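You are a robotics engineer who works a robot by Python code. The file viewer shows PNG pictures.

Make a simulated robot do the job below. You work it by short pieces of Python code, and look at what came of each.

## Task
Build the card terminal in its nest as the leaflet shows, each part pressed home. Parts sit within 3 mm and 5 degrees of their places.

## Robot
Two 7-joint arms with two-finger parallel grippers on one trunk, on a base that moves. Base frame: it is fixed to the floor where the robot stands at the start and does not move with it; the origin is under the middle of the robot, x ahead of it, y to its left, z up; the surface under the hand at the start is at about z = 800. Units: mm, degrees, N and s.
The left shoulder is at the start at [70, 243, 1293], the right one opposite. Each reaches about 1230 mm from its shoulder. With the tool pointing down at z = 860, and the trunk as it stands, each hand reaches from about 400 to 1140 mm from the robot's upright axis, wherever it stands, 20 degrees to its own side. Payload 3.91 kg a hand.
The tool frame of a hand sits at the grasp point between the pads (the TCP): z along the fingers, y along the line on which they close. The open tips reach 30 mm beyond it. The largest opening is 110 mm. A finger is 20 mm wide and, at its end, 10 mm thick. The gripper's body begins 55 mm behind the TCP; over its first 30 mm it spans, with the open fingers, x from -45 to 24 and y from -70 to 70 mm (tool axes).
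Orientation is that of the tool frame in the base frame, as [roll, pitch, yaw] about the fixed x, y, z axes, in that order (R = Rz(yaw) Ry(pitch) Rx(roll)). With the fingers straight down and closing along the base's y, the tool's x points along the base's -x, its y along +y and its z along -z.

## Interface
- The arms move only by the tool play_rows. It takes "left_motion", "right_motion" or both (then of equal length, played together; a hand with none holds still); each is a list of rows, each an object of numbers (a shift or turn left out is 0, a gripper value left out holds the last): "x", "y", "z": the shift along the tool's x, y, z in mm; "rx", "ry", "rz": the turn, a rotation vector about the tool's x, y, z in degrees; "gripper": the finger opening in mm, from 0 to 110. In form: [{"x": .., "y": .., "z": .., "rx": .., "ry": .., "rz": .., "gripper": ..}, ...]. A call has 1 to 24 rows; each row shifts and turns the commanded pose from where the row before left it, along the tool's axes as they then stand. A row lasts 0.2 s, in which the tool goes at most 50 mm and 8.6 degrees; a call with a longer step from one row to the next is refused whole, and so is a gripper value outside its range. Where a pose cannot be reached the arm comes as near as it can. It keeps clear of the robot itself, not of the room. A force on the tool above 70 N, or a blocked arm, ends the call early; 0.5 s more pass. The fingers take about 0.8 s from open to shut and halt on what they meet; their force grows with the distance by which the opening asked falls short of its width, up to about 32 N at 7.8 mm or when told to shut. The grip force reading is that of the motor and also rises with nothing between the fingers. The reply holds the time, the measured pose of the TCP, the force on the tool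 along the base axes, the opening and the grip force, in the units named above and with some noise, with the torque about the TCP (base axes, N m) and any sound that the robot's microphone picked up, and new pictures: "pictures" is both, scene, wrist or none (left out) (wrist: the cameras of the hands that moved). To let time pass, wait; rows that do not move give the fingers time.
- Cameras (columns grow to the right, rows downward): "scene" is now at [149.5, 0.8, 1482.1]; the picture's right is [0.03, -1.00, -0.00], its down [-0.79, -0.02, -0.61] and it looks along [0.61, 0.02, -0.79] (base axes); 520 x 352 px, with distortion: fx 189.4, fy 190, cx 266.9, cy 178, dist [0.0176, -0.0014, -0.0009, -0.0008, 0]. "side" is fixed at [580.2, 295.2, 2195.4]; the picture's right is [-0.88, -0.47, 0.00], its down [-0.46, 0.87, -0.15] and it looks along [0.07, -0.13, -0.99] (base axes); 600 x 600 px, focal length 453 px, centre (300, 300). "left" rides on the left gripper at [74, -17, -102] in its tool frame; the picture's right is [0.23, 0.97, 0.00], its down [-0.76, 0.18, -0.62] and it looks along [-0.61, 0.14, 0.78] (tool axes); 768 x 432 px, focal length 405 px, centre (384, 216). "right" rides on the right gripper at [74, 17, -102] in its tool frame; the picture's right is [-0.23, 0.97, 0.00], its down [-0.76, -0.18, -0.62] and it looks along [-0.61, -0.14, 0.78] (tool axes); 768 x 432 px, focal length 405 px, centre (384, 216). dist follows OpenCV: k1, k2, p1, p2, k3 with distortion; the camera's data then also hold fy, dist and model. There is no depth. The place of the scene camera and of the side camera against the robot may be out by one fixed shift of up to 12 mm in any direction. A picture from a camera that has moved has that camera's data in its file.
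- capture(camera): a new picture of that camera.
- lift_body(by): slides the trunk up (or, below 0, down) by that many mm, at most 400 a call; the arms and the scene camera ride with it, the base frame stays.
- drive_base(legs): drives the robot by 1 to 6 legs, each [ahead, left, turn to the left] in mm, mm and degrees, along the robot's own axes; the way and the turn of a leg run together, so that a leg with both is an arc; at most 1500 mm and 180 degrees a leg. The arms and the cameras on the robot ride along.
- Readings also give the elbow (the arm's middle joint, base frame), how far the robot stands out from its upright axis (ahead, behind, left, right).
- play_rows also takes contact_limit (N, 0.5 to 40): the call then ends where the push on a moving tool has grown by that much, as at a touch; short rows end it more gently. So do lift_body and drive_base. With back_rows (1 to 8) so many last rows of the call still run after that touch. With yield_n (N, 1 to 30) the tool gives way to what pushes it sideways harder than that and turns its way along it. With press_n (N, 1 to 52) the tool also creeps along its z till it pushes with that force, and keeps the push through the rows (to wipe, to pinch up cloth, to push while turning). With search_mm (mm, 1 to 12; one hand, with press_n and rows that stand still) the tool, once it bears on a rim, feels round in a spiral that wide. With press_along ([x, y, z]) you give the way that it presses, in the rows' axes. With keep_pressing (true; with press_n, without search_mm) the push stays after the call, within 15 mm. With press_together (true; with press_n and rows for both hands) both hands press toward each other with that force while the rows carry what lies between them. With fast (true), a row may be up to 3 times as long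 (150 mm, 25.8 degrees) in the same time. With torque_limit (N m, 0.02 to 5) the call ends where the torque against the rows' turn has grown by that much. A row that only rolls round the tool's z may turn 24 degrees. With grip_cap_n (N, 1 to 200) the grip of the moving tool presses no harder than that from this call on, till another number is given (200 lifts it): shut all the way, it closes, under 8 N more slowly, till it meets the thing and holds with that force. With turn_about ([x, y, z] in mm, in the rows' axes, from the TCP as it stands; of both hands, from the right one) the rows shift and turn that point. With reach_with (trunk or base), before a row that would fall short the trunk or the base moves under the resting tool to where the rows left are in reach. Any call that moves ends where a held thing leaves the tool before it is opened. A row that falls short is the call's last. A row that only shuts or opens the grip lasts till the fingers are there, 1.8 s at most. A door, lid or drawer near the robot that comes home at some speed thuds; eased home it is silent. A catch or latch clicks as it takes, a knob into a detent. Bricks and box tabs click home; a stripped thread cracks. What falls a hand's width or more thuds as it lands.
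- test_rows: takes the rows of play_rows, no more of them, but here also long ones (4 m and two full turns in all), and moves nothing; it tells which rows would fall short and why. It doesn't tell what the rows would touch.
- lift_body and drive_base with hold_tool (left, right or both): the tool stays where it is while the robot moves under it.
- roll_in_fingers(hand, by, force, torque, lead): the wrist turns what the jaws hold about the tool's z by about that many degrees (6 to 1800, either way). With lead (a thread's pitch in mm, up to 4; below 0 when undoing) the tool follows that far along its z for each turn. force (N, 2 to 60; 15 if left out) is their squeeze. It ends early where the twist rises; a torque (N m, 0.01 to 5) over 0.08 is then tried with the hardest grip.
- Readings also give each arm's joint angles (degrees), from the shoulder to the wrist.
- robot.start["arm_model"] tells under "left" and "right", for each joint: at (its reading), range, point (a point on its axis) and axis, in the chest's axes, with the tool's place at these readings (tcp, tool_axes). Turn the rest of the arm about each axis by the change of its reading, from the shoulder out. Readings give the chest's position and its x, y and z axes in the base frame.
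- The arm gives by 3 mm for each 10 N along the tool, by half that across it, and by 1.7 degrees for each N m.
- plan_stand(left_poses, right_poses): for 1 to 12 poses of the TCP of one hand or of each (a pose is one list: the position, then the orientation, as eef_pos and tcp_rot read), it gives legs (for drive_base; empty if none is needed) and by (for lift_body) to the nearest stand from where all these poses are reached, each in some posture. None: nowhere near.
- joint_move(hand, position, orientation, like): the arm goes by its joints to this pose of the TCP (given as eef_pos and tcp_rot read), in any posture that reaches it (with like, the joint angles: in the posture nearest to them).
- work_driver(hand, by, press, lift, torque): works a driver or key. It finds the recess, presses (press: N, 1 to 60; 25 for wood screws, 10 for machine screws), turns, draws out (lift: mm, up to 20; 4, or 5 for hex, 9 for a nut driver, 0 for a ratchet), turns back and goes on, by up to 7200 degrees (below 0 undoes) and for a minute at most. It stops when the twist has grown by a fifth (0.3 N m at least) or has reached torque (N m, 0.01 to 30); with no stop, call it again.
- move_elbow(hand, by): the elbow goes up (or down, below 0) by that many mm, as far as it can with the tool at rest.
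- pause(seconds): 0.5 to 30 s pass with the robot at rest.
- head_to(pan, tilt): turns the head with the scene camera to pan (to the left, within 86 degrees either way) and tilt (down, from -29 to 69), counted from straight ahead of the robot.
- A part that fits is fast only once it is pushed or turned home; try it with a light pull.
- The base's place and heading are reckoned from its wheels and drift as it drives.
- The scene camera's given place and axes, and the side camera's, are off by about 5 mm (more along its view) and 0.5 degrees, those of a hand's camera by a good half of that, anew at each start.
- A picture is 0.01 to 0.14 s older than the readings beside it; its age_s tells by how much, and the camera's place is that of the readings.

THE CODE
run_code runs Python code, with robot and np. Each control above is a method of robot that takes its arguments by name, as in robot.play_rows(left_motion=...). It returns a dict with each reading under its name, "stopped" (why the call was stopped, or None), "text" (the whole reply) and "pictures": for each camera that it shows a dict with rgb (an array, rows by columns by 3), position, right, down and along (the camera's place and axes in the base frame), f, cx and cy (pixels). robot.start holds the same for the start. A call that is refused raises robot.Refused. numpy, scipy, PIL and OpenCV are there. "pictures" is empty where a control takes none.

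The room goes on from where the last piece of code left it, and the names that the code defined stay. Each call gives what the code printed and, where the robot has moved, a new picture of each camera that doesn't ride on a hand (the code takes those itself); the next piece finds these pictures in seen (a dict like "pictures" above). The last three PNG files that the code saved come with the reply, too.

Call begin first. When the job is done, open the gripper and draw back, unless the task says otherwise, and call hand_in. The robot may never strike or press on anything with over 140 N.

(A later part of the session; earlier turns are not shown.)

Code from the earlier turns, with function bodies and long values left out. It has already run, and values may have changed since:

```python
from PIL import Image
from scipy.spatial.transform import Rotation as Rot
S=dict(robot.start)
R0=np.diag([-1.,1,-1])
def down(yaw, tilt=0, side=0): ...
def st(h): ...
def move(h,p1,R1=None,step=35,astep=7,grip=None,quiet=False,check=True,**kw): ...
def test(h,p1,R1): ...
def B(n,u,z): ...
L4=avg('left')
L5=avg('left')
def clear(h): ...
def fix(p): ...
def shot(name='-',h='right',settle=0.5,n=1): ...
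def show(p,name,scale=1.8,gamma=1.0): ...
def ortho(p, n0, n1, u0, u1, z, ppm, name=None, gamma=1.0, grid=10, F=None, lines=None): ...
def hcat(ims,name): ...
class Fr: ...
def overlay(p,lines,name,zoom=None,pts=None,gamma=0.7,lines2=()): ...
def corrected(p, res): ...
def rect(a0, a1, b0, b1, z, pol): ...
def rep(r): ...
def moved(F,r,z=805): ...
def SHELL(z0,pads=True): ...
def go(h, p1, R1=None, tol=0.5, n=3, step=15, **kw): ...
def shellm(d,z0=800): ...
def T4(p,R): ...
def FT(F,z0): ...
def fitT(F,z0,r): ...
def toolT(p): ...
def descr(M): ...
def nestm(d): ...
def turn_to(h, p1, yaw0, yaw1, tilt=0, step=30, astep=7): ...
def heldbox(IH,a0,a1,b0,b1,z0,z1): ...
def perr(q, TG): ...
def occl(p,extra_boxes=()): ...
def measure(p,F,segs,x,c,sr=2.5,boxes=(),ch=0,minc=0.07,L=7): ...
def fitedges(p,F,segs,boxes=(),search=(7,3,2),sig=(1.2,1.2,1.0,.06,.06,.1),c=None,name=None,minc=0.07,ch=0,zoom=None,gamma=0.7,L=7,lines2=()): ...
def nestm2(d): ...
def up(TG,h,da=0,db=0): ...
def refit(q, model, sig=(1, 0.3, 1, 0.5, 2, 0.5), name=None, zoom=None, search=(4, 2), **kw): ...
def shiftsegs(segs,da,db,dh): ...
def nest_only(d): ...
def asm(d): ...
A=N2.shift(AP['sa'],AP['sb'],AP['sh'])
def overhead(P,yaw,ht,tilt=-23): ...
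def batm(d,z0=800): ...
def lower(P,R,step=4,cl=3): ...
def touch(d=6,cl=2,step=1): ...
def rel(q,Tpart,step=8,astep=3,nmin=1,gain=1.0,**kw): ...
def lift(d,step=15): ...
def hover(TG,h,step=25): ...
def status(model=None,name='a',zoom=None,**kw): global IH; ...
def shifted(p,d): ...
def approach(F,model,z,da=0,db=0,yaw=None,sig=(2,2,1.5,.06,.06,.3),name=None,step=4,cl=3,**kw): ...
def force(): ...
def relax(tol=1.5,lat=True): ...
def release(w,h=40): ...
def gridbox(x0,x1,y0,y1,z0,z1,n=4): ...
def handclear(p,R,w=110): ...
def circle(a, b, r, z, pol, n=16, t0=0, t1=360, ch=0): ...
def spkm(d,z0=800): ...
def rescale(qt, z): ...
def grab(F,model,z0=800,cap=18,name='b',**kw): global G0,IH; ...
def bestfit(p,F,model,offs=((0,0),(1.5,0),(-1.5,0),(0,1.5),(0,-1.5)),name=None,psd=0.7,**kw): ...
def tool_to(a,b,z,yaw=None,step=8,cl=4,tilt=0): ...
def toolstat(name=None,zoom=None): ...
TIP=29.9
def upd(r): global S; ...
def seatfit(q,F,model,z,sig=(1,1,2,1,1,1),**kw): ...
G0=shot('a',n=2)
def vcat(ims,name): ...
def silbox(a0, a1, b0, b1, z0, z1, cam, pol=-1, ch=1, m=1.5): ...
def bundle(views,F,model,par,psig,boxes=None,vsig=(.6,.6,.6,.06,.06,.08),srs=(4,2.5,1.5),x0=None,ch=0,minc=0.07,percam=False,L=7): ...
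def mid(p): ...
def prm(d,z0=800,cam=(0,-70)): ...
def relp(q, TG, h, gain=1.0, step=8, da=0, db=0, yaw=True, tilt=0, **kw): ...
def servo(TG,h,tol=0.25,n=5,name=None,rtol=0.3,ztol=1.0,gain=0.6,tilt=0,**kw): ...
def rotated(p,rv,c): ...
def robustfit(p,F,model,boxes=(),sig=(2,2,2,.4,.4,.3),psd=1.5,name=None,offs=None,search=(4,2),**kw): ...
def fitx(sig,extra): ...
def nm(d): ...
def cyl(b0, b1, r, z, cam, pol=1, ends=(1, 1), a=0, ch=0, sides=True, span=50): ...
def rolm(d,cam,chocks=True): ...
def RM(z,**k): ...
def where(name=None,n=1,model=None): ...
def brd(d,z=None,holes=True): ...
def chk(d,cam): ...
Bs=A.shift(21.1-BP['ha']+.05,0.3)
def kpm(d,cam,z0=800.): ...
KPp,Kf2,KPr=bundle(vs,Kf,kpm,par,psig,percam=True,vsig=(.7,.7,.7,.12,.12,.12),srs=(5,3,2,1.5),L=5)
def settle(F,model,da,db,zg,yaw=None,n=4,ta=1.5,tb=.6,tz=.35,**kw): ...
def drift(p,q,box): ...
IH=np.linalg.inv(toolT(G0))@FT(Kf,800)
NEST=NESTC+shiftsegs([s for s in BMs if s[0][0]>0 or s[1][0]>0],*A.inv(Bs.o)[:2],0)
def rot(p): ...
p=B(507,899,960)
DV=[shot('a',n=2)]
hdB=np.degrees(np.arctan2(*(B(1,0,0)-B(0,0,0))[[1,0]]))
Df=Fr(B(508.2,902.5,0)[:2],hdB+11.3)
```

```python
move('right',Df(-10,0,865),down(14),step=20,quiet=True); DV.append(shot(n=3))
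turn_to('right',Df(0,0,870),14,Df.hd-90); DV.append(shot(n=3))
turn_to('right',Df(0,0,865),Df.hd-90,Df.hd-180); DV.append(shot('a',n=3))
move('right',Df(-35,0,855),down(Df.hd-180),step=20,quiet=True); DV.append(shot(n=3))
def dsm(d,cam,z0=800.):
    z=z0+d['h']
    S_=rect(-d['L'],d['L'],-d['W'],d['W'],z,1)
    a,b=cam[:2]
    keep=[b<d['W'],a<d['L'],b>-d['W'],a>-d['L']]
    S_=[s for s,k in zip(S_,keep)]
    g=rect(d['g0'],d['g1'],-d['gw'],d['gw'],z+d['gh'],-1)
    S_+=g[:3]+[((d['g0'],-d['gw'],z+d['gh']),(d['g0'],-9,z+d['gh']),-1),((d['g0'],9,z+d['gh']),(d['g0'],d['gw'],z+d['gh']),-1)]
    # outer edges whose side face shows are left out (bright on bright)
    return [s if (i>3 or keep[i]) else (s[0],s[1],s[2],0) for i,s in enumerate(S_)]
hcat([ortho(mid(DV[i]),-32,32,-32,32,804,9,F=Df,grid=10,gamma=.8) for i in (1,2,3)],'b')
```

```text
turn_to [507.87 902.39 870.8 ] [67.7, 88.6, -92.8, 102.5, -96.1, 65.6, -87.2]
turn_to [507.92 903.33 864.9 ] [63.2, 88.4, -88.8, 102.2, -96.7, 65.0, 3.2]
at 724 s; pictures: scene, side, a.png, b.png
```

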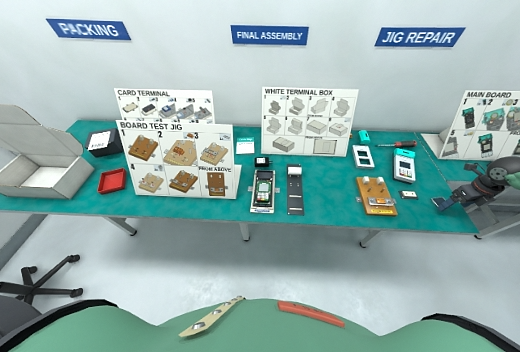

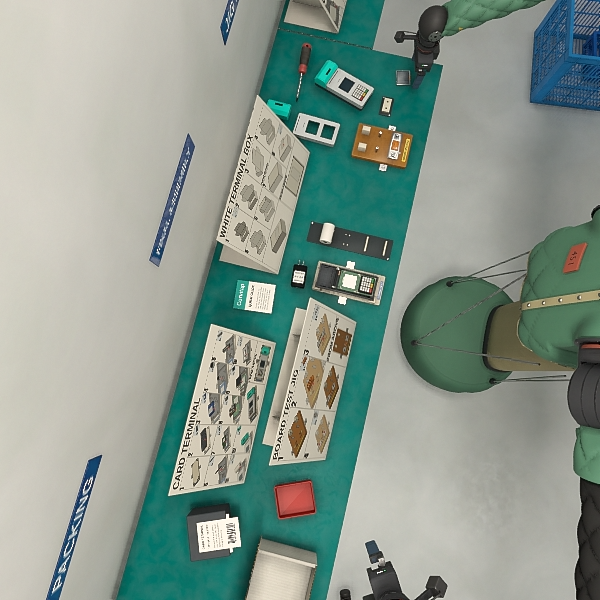

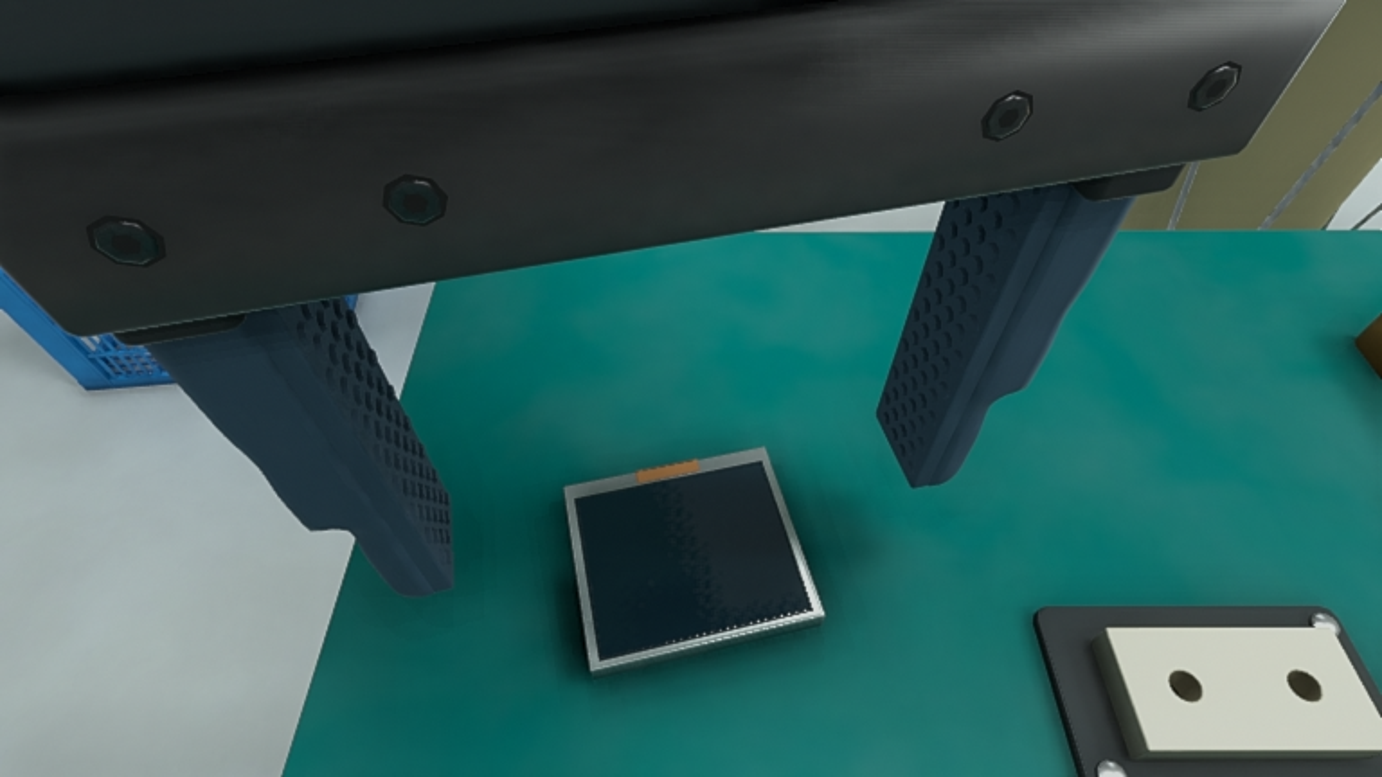

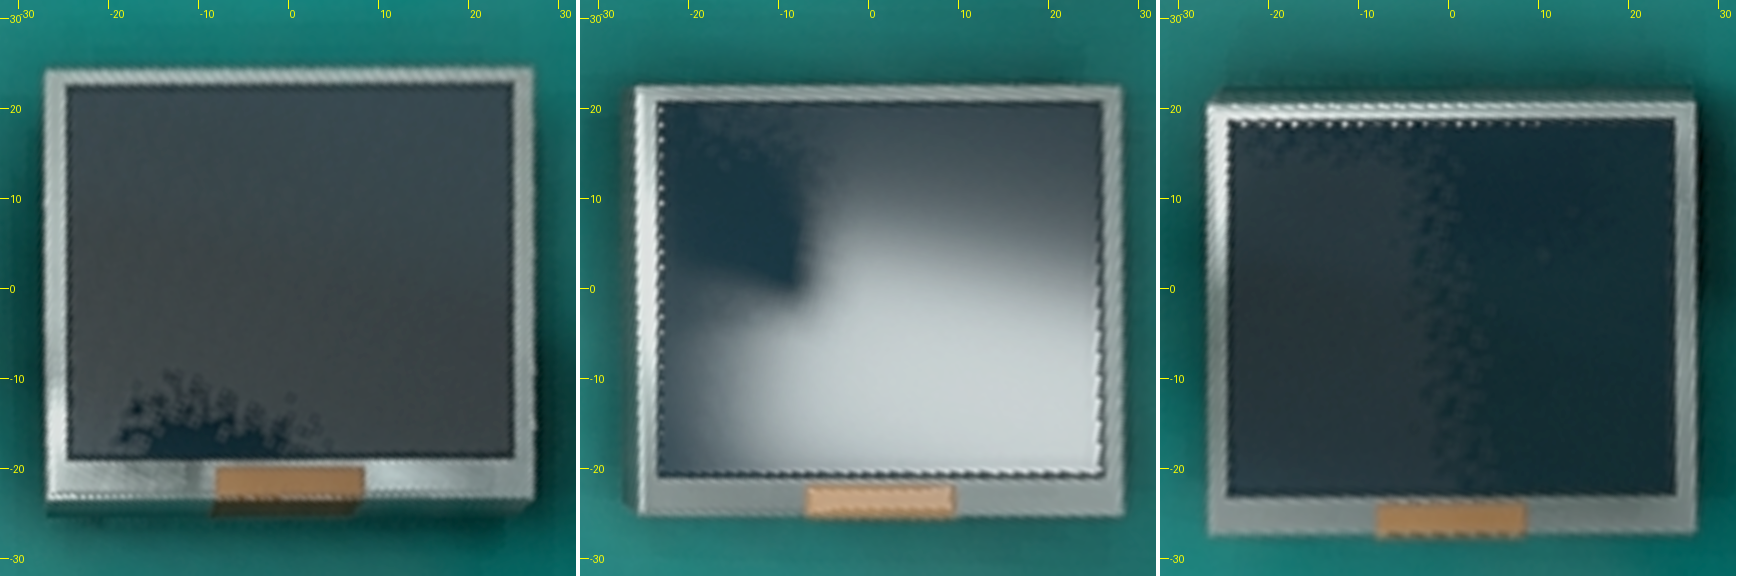

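```python
def dsm(d,cam,z0=800.):
    z=z0+d['h']
    S_=rect(-d['L'],d['L'],-d['W'],d['W'],z,1)
    S_=S_[:3]+[((-d['L'],-d['W'],z),(-d['L'],-9,z),1),((-d['L'],9,z),(-d['L'],d['W'],z),1)]
    g=rect(d['g0'],d['g1'],-d['gw'],d['gw'],z+d['gh'],-1)
    S_+=g[:3]+[((d['g0'],-d['gw'],z+d['gh']),(d['g0'],-9,z+d['gh']),-1),((d['g0'],9,z+d['gh']),(d['g0'],d['gw'],z+d['gh']),-1)]
    return S_
par=dict(h=8,L=23.3,W=26.6,g0=-19.5,g1=21.5,gw=24.4,gh=.2); psig=dict(h=2,L=.7,W=.7,g0=1,g1=1,gw=.7,gh=.3,_a=3,_b=3)
Df0=Df.shift(-1.3,.1); vs=[mid(p) for p in DV]
x0=[]
for p in vs:
    q=robustfit(p,Df0,dsm(par,None),sig=(1.5,1.5,1,.15,.15,.2),psd=1,L=5)
    Rr=p['tR']@q['tR'].T; x0.append(np.r_[Rr@(p['position']-q['position']),np.degrees(Rot.from_matrix(Rr).as_rotvec())]); print(q['off'],q['all'])
DP,Df2,DVr=bundle(vs,Df0,dsm,par,psig,percam=True,vsig=(.7,.7,.7,.12,.12,.12),srs=(2.5,2,1.5),L=5,x0=x0); print(Df.inv(Df2.o),Df2.hd)
lines=[[s[0][:2],s[1][:2]] for s in dsm(DP,None)]
hcat([ortho(DVr[i],-32,32,-32,32,800+DP['h'],9,F=Df2,grid=10,gamma=.8,lines=lines) for i in (1,3,4)],'b')
```

```text
[-0.4  -0.54  2.77] [53, 52, 53, 53, 53, 53, 53, 52, 53]
[ 0.51 -0.28  1.27] [59, 59, 60, 59, 59, 59, 59, 59, 60]
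[-0.18 -0.6   0.62] [54, 54, 53, 54, 54, 54, 54, 54, 54]
[-0.08  0.47  0.82] [59, 58, 59, 58, 59, 59, 58, 58, 59]
[-0.19 -0.61  1.17] [34, 33, 34, 34, 34, 34, 34, 33, 34]
{'h': '7.64±0.79', 'L': '23.34±0.10', 'W': '26.46±0.11', 'g0': '-19.21±0.10', 'g1': '21.73±0.11', 'gw': '24.29±0.11', 'gh': '0.22±0.10', '_a': '0.15±0.35', '_b': '-0.19±0.36', '_h': '0.21±0.09'}
 view 0 64 rms 0.14 [ 0.01  0.04 -0.73  0.    0.04  0.03]
 view 1 67 rms 0.08 [-0.39  0.25  0.2  -0.01  0.03  0.04]
 view 2 67 rms 0.19 [ 0.08  0.24  0.16  0.02  0.02 -0.03]
 view 3 67 rms 0.07 [ 0.18 -0.78  0.34 -0.06  0.01  0.01]
 view 4 38 rms 0.06 [ 0.11  0.26 -0.01  0.03 -0.   -0.  ]
[-1.15 -0.09  0.  ] 27.167701554745936
at 724 s; pictures: b.png
```

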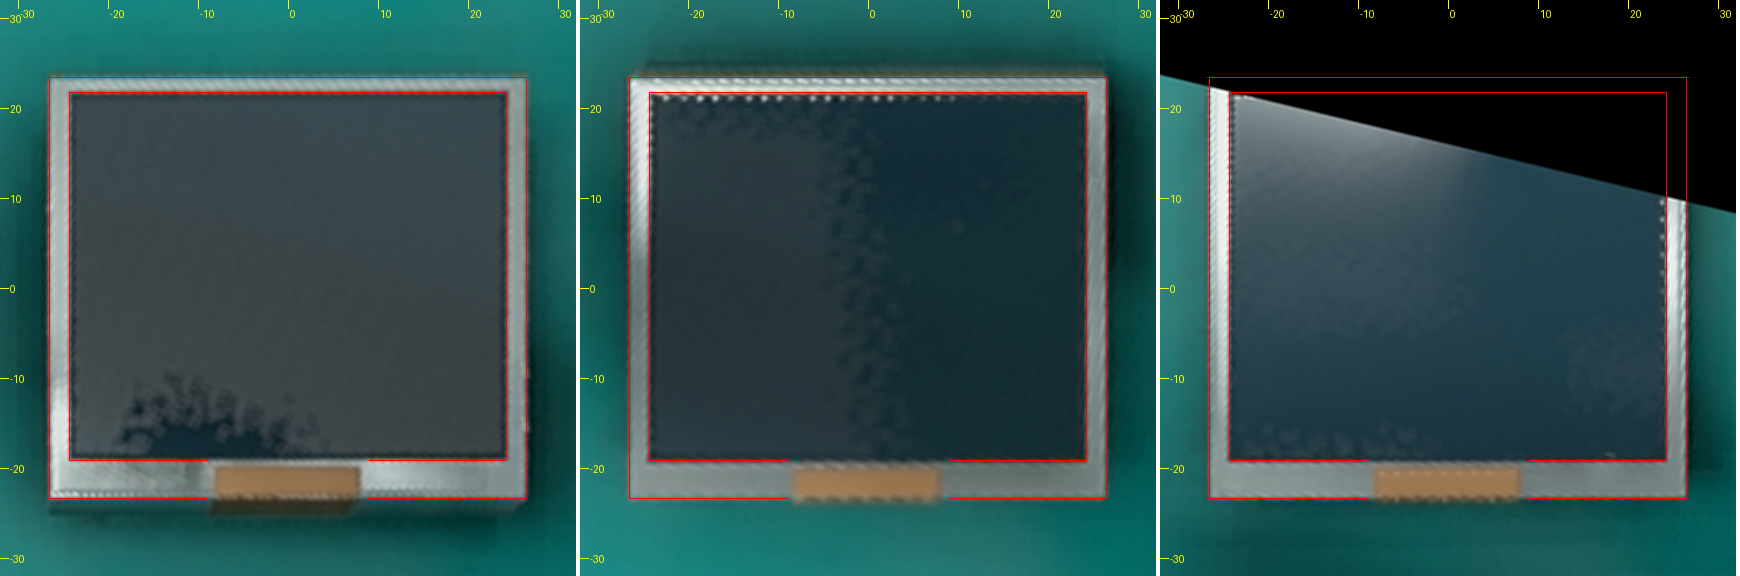

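```python
Df=Df2; DM=dsm(DP,None); kwd=dict(search=(5,3,2),sig=(2,2,1.5,.15,.15,.2),L=5); yw=Df.hd-180
move('right',Df(0,-.7,855),down(yw),step=20,quiet=True,grip=66)
approach(Df,DM,840,db=-.7,yaw=yw,step=6,**kwd)
approach(Df,DM,835,db=-.7,yaw=yw,**kwd)
touch(9,2,.8); q=approach(Df,DM,None,**kwd); print('tip z',q['tp'][2]-TIP,'read',q['rp'][2]-TIP); zm=q['tp'][2]
q=settle(Df,DM,0,-.7,zm+1.0,yaw=yw,tz=.4,**kwd); show(q,'a')
```

```text
at [ -0.24  -2.33 855.47] n 67 rms 0.07 off [-0.01 -0.22 -0.16]
  at [  2.08  -0.56 838.41] n 67 rms 0.12 off [-0.34  0.71 -0.76]
  >> stopped in row 9 (right hand): the force on the tool changed by as much as was asked; the commanded pose now lies on the row's line, as far along as the tool got
touch True F [0.3, 0.5, 0.8]
  at [ -0.88  -1.17 830.18] n 67 rms 0.10 off [-0.04  0.65 -0.56]
tip z 800.27906348272 read 799.7
  at [ -0.89  -1.17 830.18] n 67 rms 0.11 off [-0.05  0.65 -0.56]
    [-0.89 -0.47 -1.  ] [-0.02 -0.25 -0.01]
  at [ -1.09  -0.91 831.56] n 67 rms 0.11 off [-0.06 -0.6  -0.09]
    [-1.09 -0.21  0.38] [-0.14  0.19 -0.01]
at 733 s; pictures: scene, side, a.png
```

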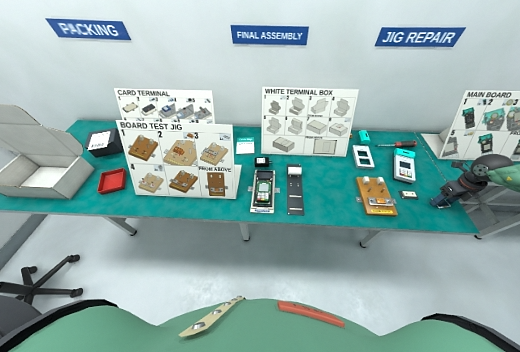

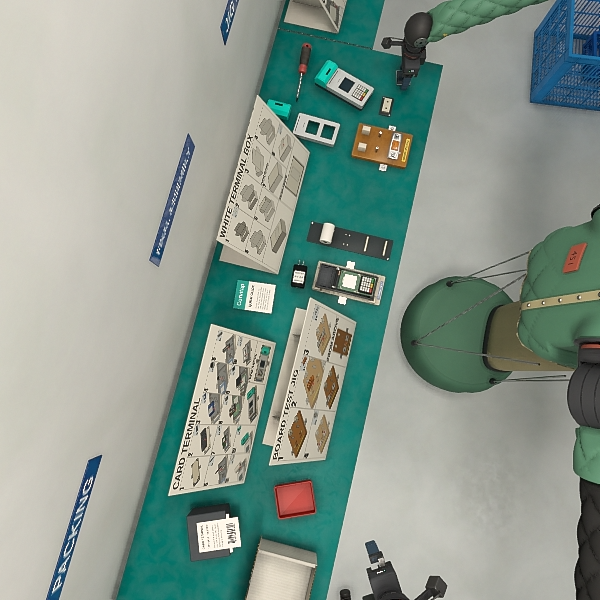

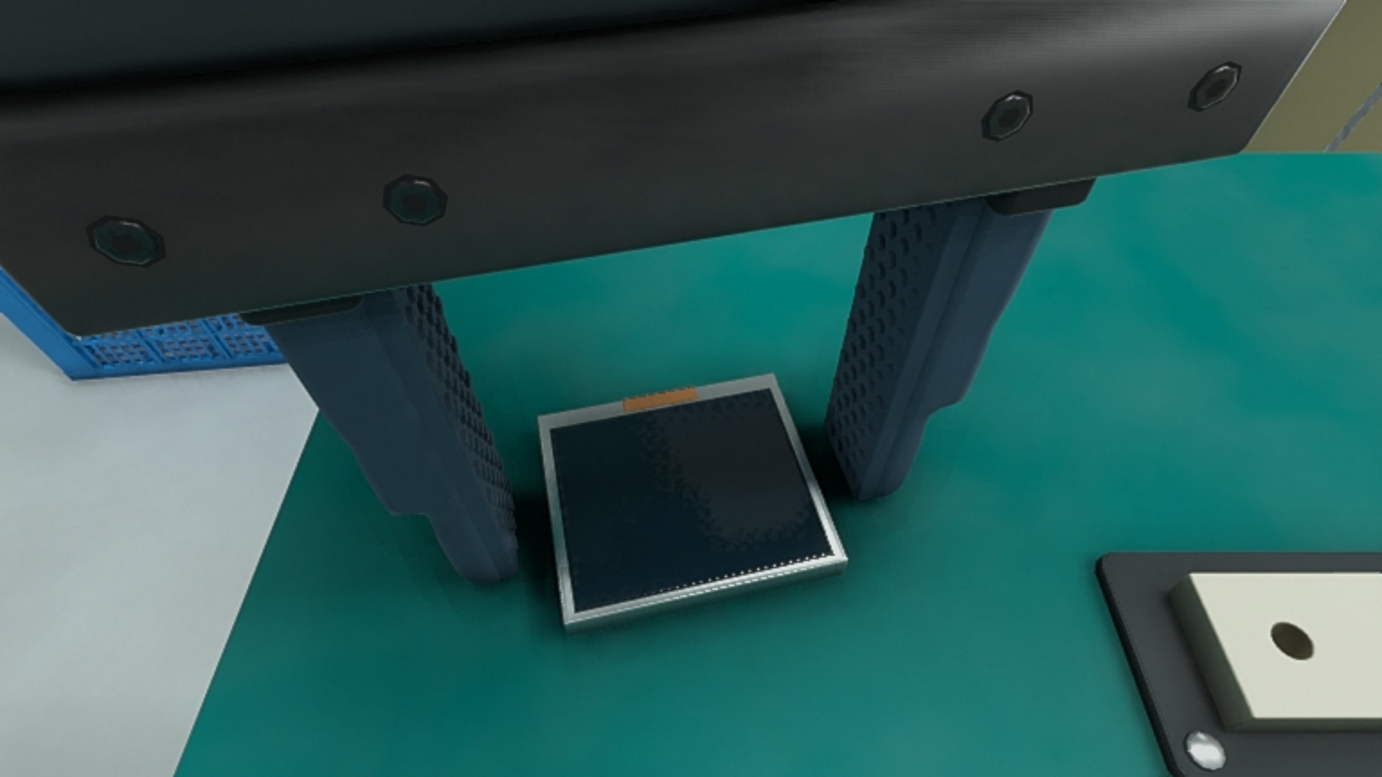

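```python
grab(Df,DM,z0=800.3,cap=18,name=None,**kwd)
DM0=dsm(DP,None,-.3)
lift(6,2); q=shot(n=2); IH2=refit(q,DM0,sig=(1,1,1,1,2,1),name='a',L=5,zoom=(200,20,570,290)); print(descr(IH2@T4([0,0,0],R0))); st('right')
```

```text
right t 734.5 pos [730.9, -730.9, 831.3] rot [-179.8, -0.1, 27.1] F [-0.5, -0.2, 1.7] M [0.05, -0.01, -0.01] w 51.1 gf 18.9 stop None
n 50 rms 0.12 x [-0.43  1.38  0.59  0.09  0.05  0.08] sd [0.27 0.35 0.31 0.13 0.13 0.1 ]
in hand xyz [ 0.51  0.86 31.45] rotvec [  0.01  -0.04 179.97]
  refit n 50 rms 0.08 x [-0.04  0.03 -0.06  0.33  0.02 -0.08] sd [0.16 0.05 0.25 0.33 0.25 0.14]
xyz [ 0.47  0.84 31.51] rotvec [   0.02    0.57 -179.94]
right t 736.4 pos [730.6, -731.7, 837.5] rot [-179.8, -0.1, 27.2] F [0.0, -0.4, 0.5] M [0.03, -0.03, -0.03] w 51.1 gf 18.9 stop None
at 736 s; pictures: scene, side, a.png
```

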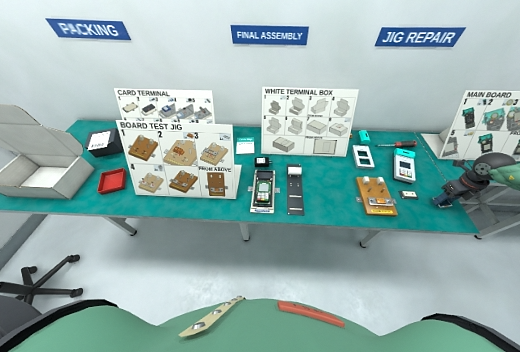

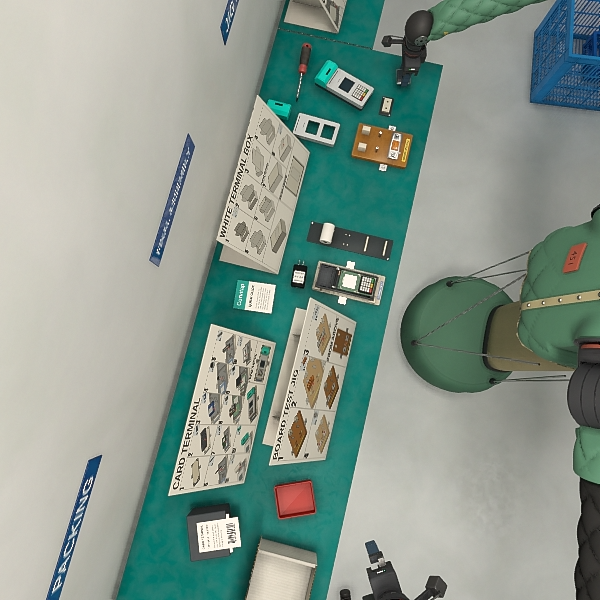

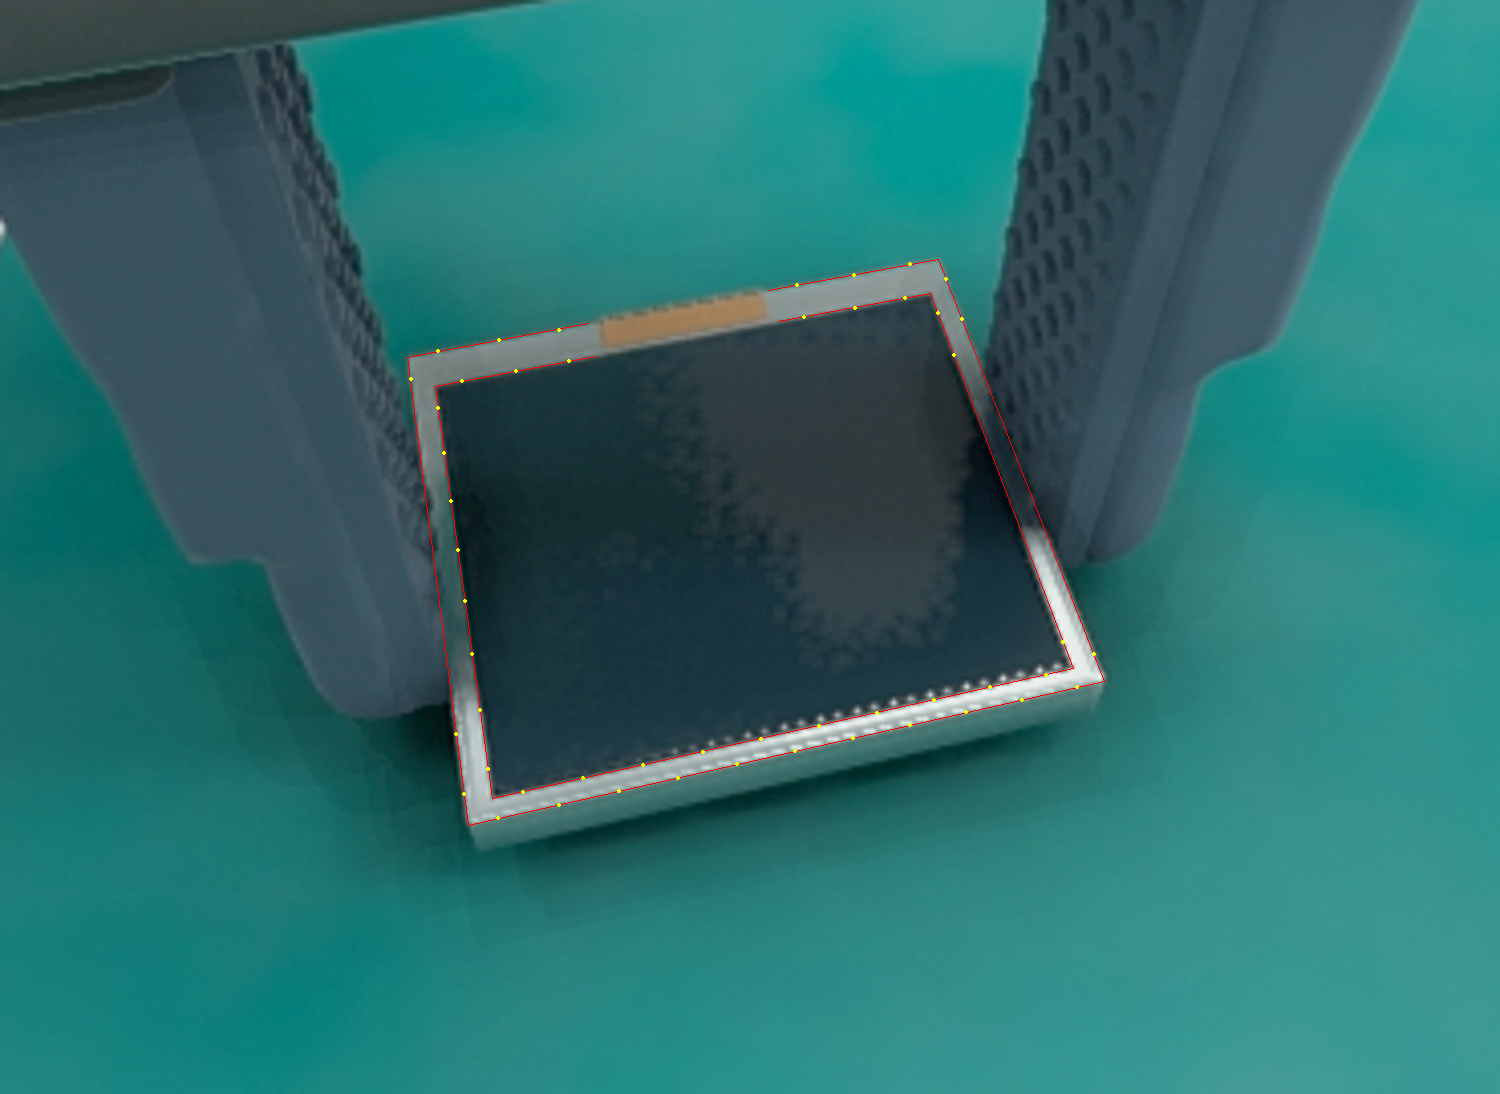

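```python
TG=FT(Bs.shift(22.9,0),828.9); HB=[heldbox(IH,-24,24,-27,27,0,8)]
lift(124,20); q=shot(); print(drift(G0,q,(300,205,470,345)))
p=A(-8,200,960); print(test('right',p,down(A.hd-180))['text'])
move('right',p,down(A.hd-180),step=28,quiet=True)
hover(TG,45,step=22); hover(TG,22,step=8); clear('right')
Ks=Bs.shift(-30.45+.1,.25)
def kpm2(d,z0):
    S_=[]; z=z0+d['kh']
    for i in range(-2,3):
        for j in(-1,0,1):
            a=i*d['pa']; b=j*d['pb']; ch=(0 if j<1 else 1) if i==-2 else 0
            s=rect(a-d['kl'],a+d['kl'],b-d['kw'],b+d['kw'],z,1); S_+=[s[0]+(ch,),s[2]+(ch,),s[3]+(ch,)]
    return S_
KEYF=shiftsegs(kpm2(KPp,826.9),*A.inv(Ks.o)[:2],0)
q=where('a',n=2); print(perr(q,TG),q['off'],q['all'],q['fit']['sd'],q['fit']['rms'])
q2=where('b',n=2,model=NEST+KEYF); print(perr(q2,TG),q2['off'],q2['all'],q2['fit']['sd'],q2['fit']['rms'])
```

```text
(array([0.1 , 0.22], dtype=float32), 0.8287917409156464)
every row is in reach
every row is in reach
tcp [548.85 176.81 883.3 ] wrist [ 549.2   176.16 1073.3 ] elbow [ 461.78  675.21 1087.8 ] forearm axis dist {'lid': 808, 'ear': 734, 'ctl': 364, 'btj': 140, 'wtb': 315}
(array([ 0.5 ,  0.64, 23.75]), array([-0.85,  0.26, -0.07])) [-0.26  2.24  0.27] [57, 57, 58, 58, 57] [0.26 0.17 0.17 0.05 0.1  0.06] 0.3826598112066377
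(array([ 1.33,  0.61, 23.72]), array([-0.86,  0.15, -0.09])) [0.43 2.47 0.24] [99, 99, 99, 100, 99] [0.28 0.16 0.15 0.04 0.08 0.04] 0.3605707063806291
at 748 s; pictures: scene, side, a.png, b.png
```

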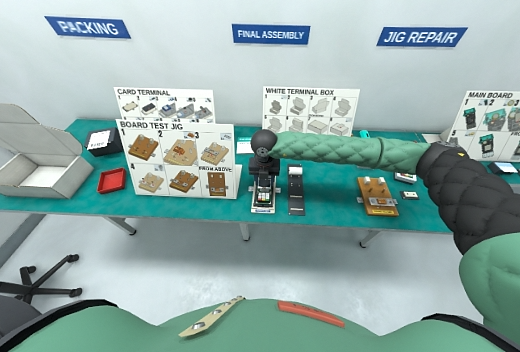

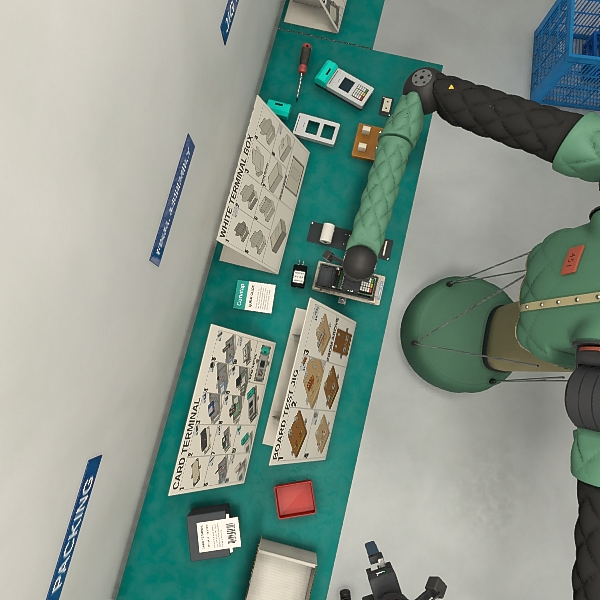

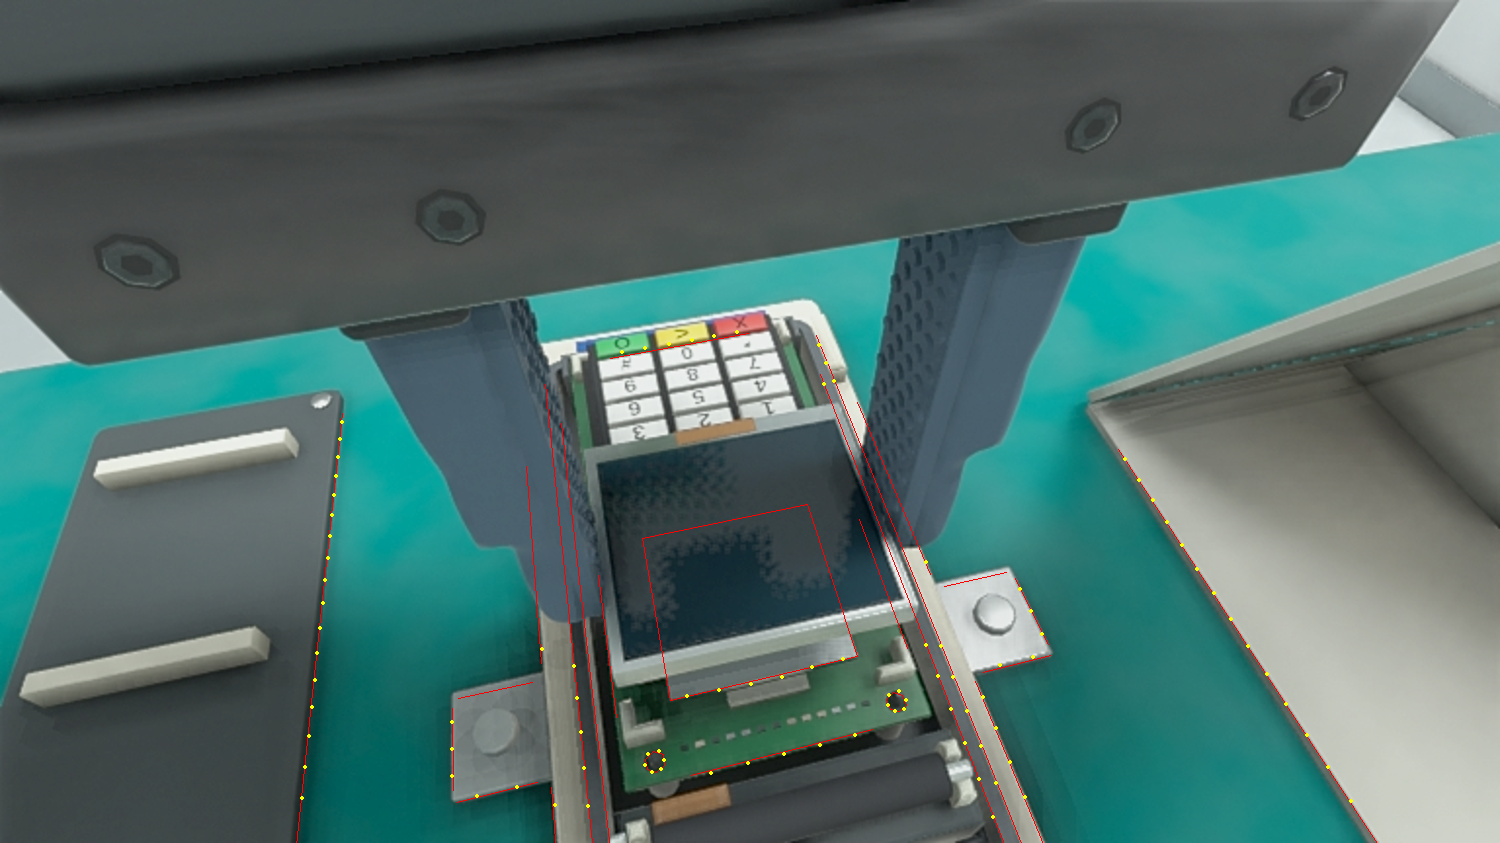

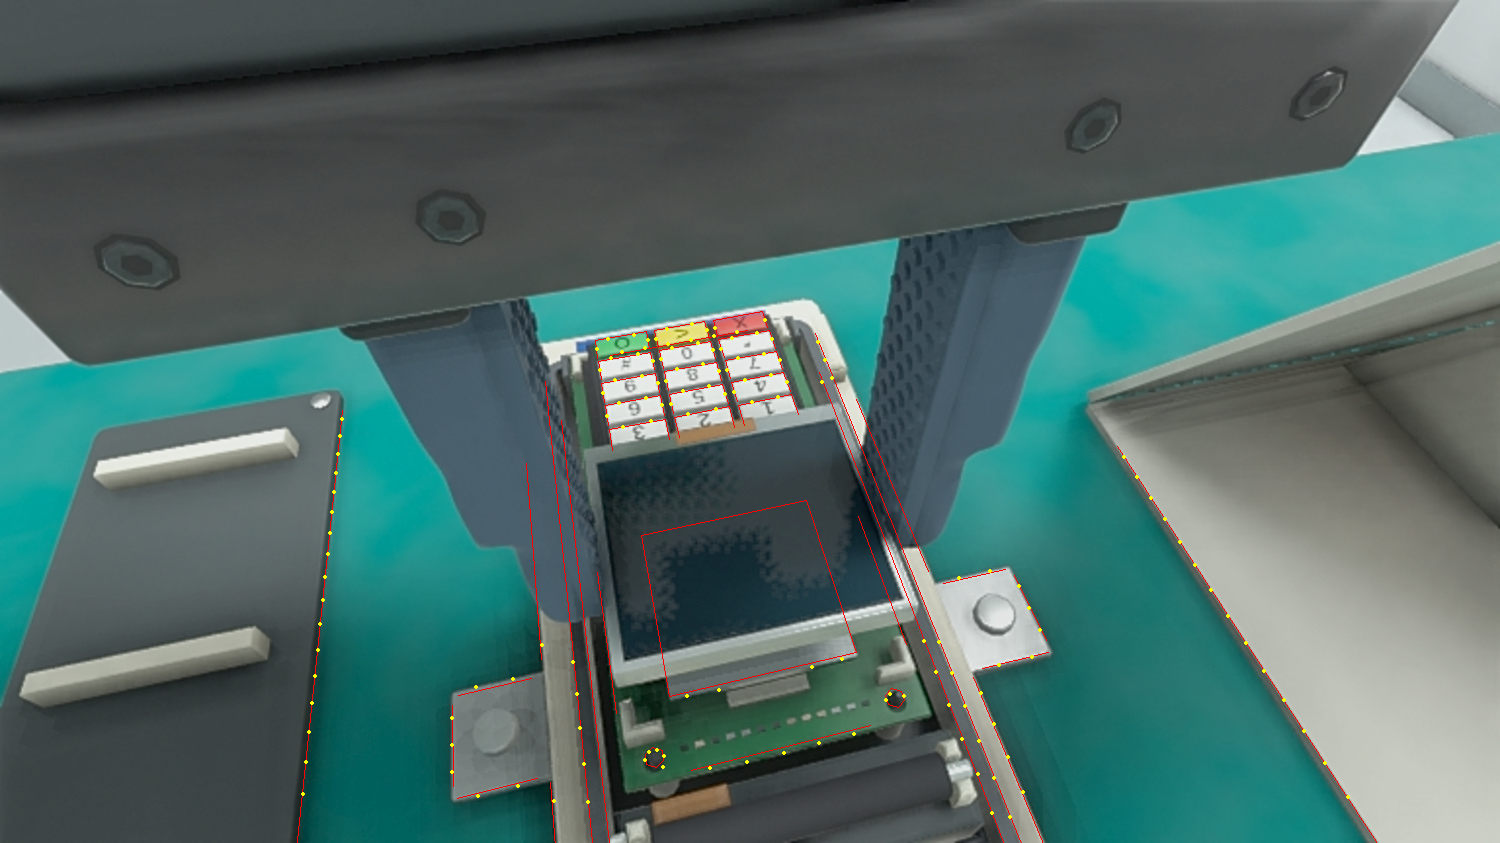

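```python
NESTD=list(NEST); NEST=[s for i,s in enumerate(NESTD) if i not in (4,5,6,7,20)]
q=servo(TG,6,contact_limit=3,step=4,n=6,gain=.5,tol=.35,tilt=.5)
q=where('a',n=3); print(perr(q,TG),q['fit']['sd'])
ortho(q,35,60,-36,36,832,18,'b',F=Bs,grid=5,gamma=.8)
```

```text
servo [ 0.53  0.59 23.81] [-0.84  0.37 -0.1 ] n 87 rms 0.29 F [-0.3, 0.6, -0.5]
  servo [-1.18 -0.51  5.62] [-0.41 -0.04 -0.12] n 84 rms 0.24 F [-0.5, 0.5, -0.9]
  servo [-1.17 -0.32  6.21] [-0.42 -0.05 -0.13] n 84 rms 0.24 F [-0.1, -0.1, -0.3]
  servo [-0.15 -0.01  6.41] [0.03 0.06 0.37] n 85 rms 0.26 F [1.0, 0.4, -0.3]
  servo [-0.16  0.31  5.51] [0.02 0.06 0.39] n 87 rms 0.24 F [-0.9, 0.2, -1.4]
  servo [-0.53 -0.45  6.14] [-0.03  0.09 -0.14] n 85 rms 0.29 F [0.9, -0.2, 0.1]
  servo [ 0.57 -0.33  5.7 ] [-0.03  0.09 -0.14] n 86 rms 0.28 F [1.0, 0.2, 0.3]
(array([ 0.58, -0.33,  5.68]), array([-0.04,  0.09, -0.14])) [0.21 0.14 0.14 0.04 0.09 0.05]
at 756 s; pictures: scene, side, a.png, b.png
```

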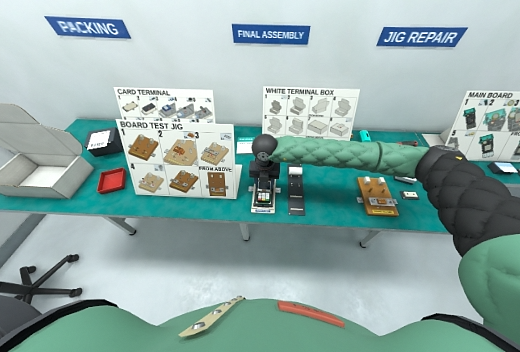

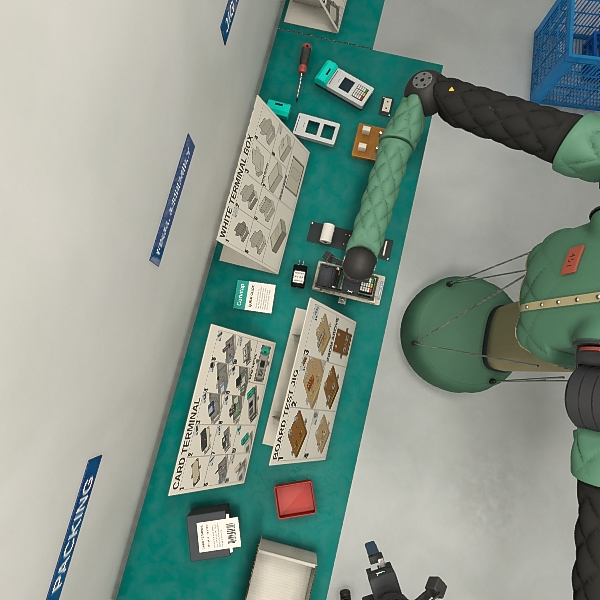

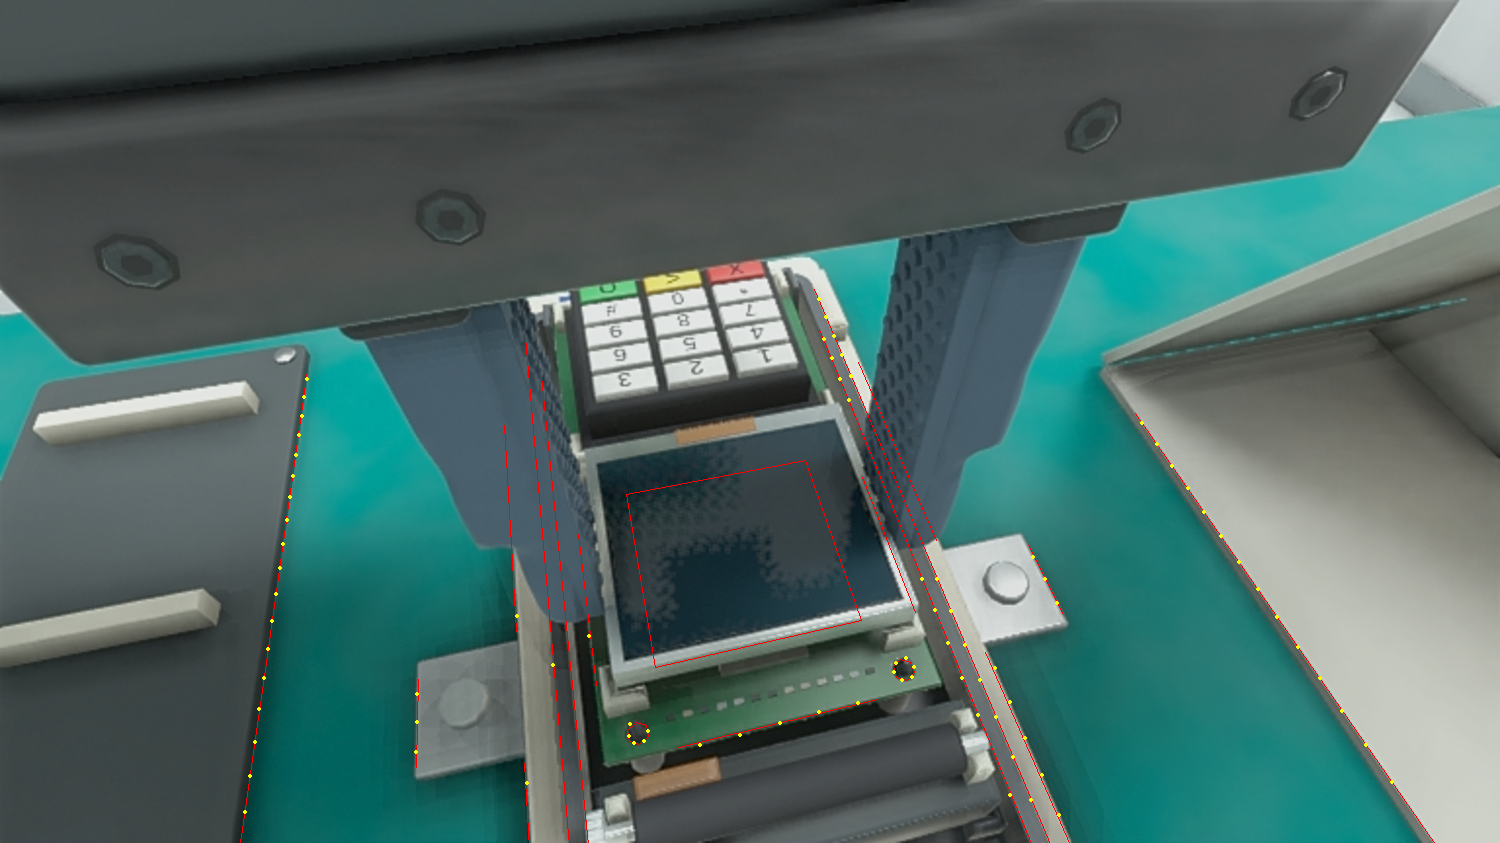

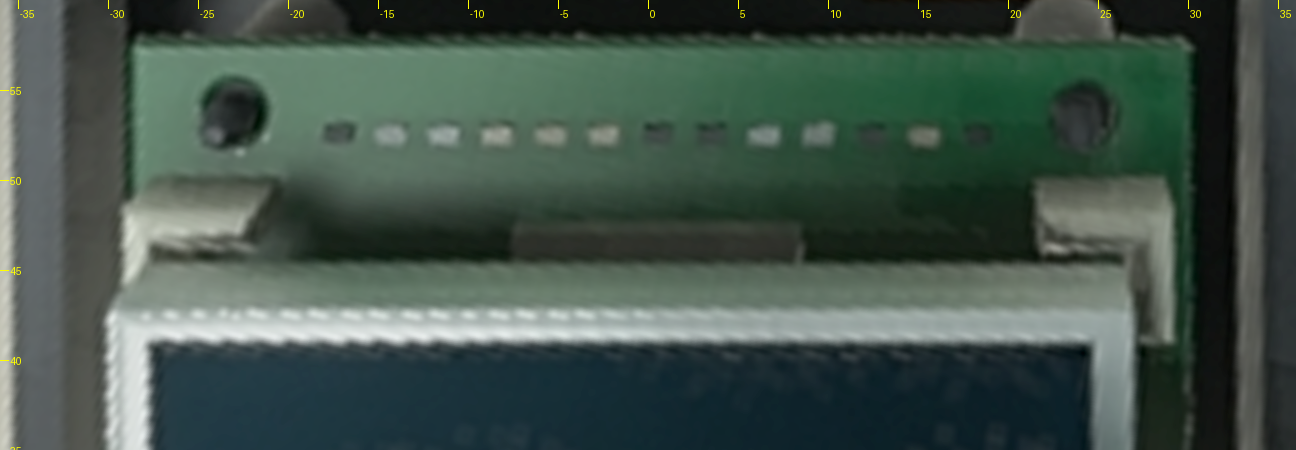

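```python
r=relp(q,TG,-2.5,gain=.7,step=.8,contact_limit=4)
q=status(DM0,name='a',zoom=(240,20,520,260),L=5,sig=(1,1,1,1,2,1))
```

```text
>> stopped in row 9 (right hand): the force on the tool changed by as much as was asked; the commanded pose now lies on the row's line, as far along as the tool got
  refit n 47 rms 0.08 x [ 0.    0.04 -0.01  0.35 -0.02 -0.06] sd [0.17 0.06 0.26 0.36 0.27 0.15]
STATUS part [ 0.58 -0.33  2.65] [ 0.36  0.26 -0.26] F [-2.91 -0.73 -1.1 ] M [0.0, 0.13, -0.01] w 51.1
at 759 s; pictures: scene, side, a.png
```

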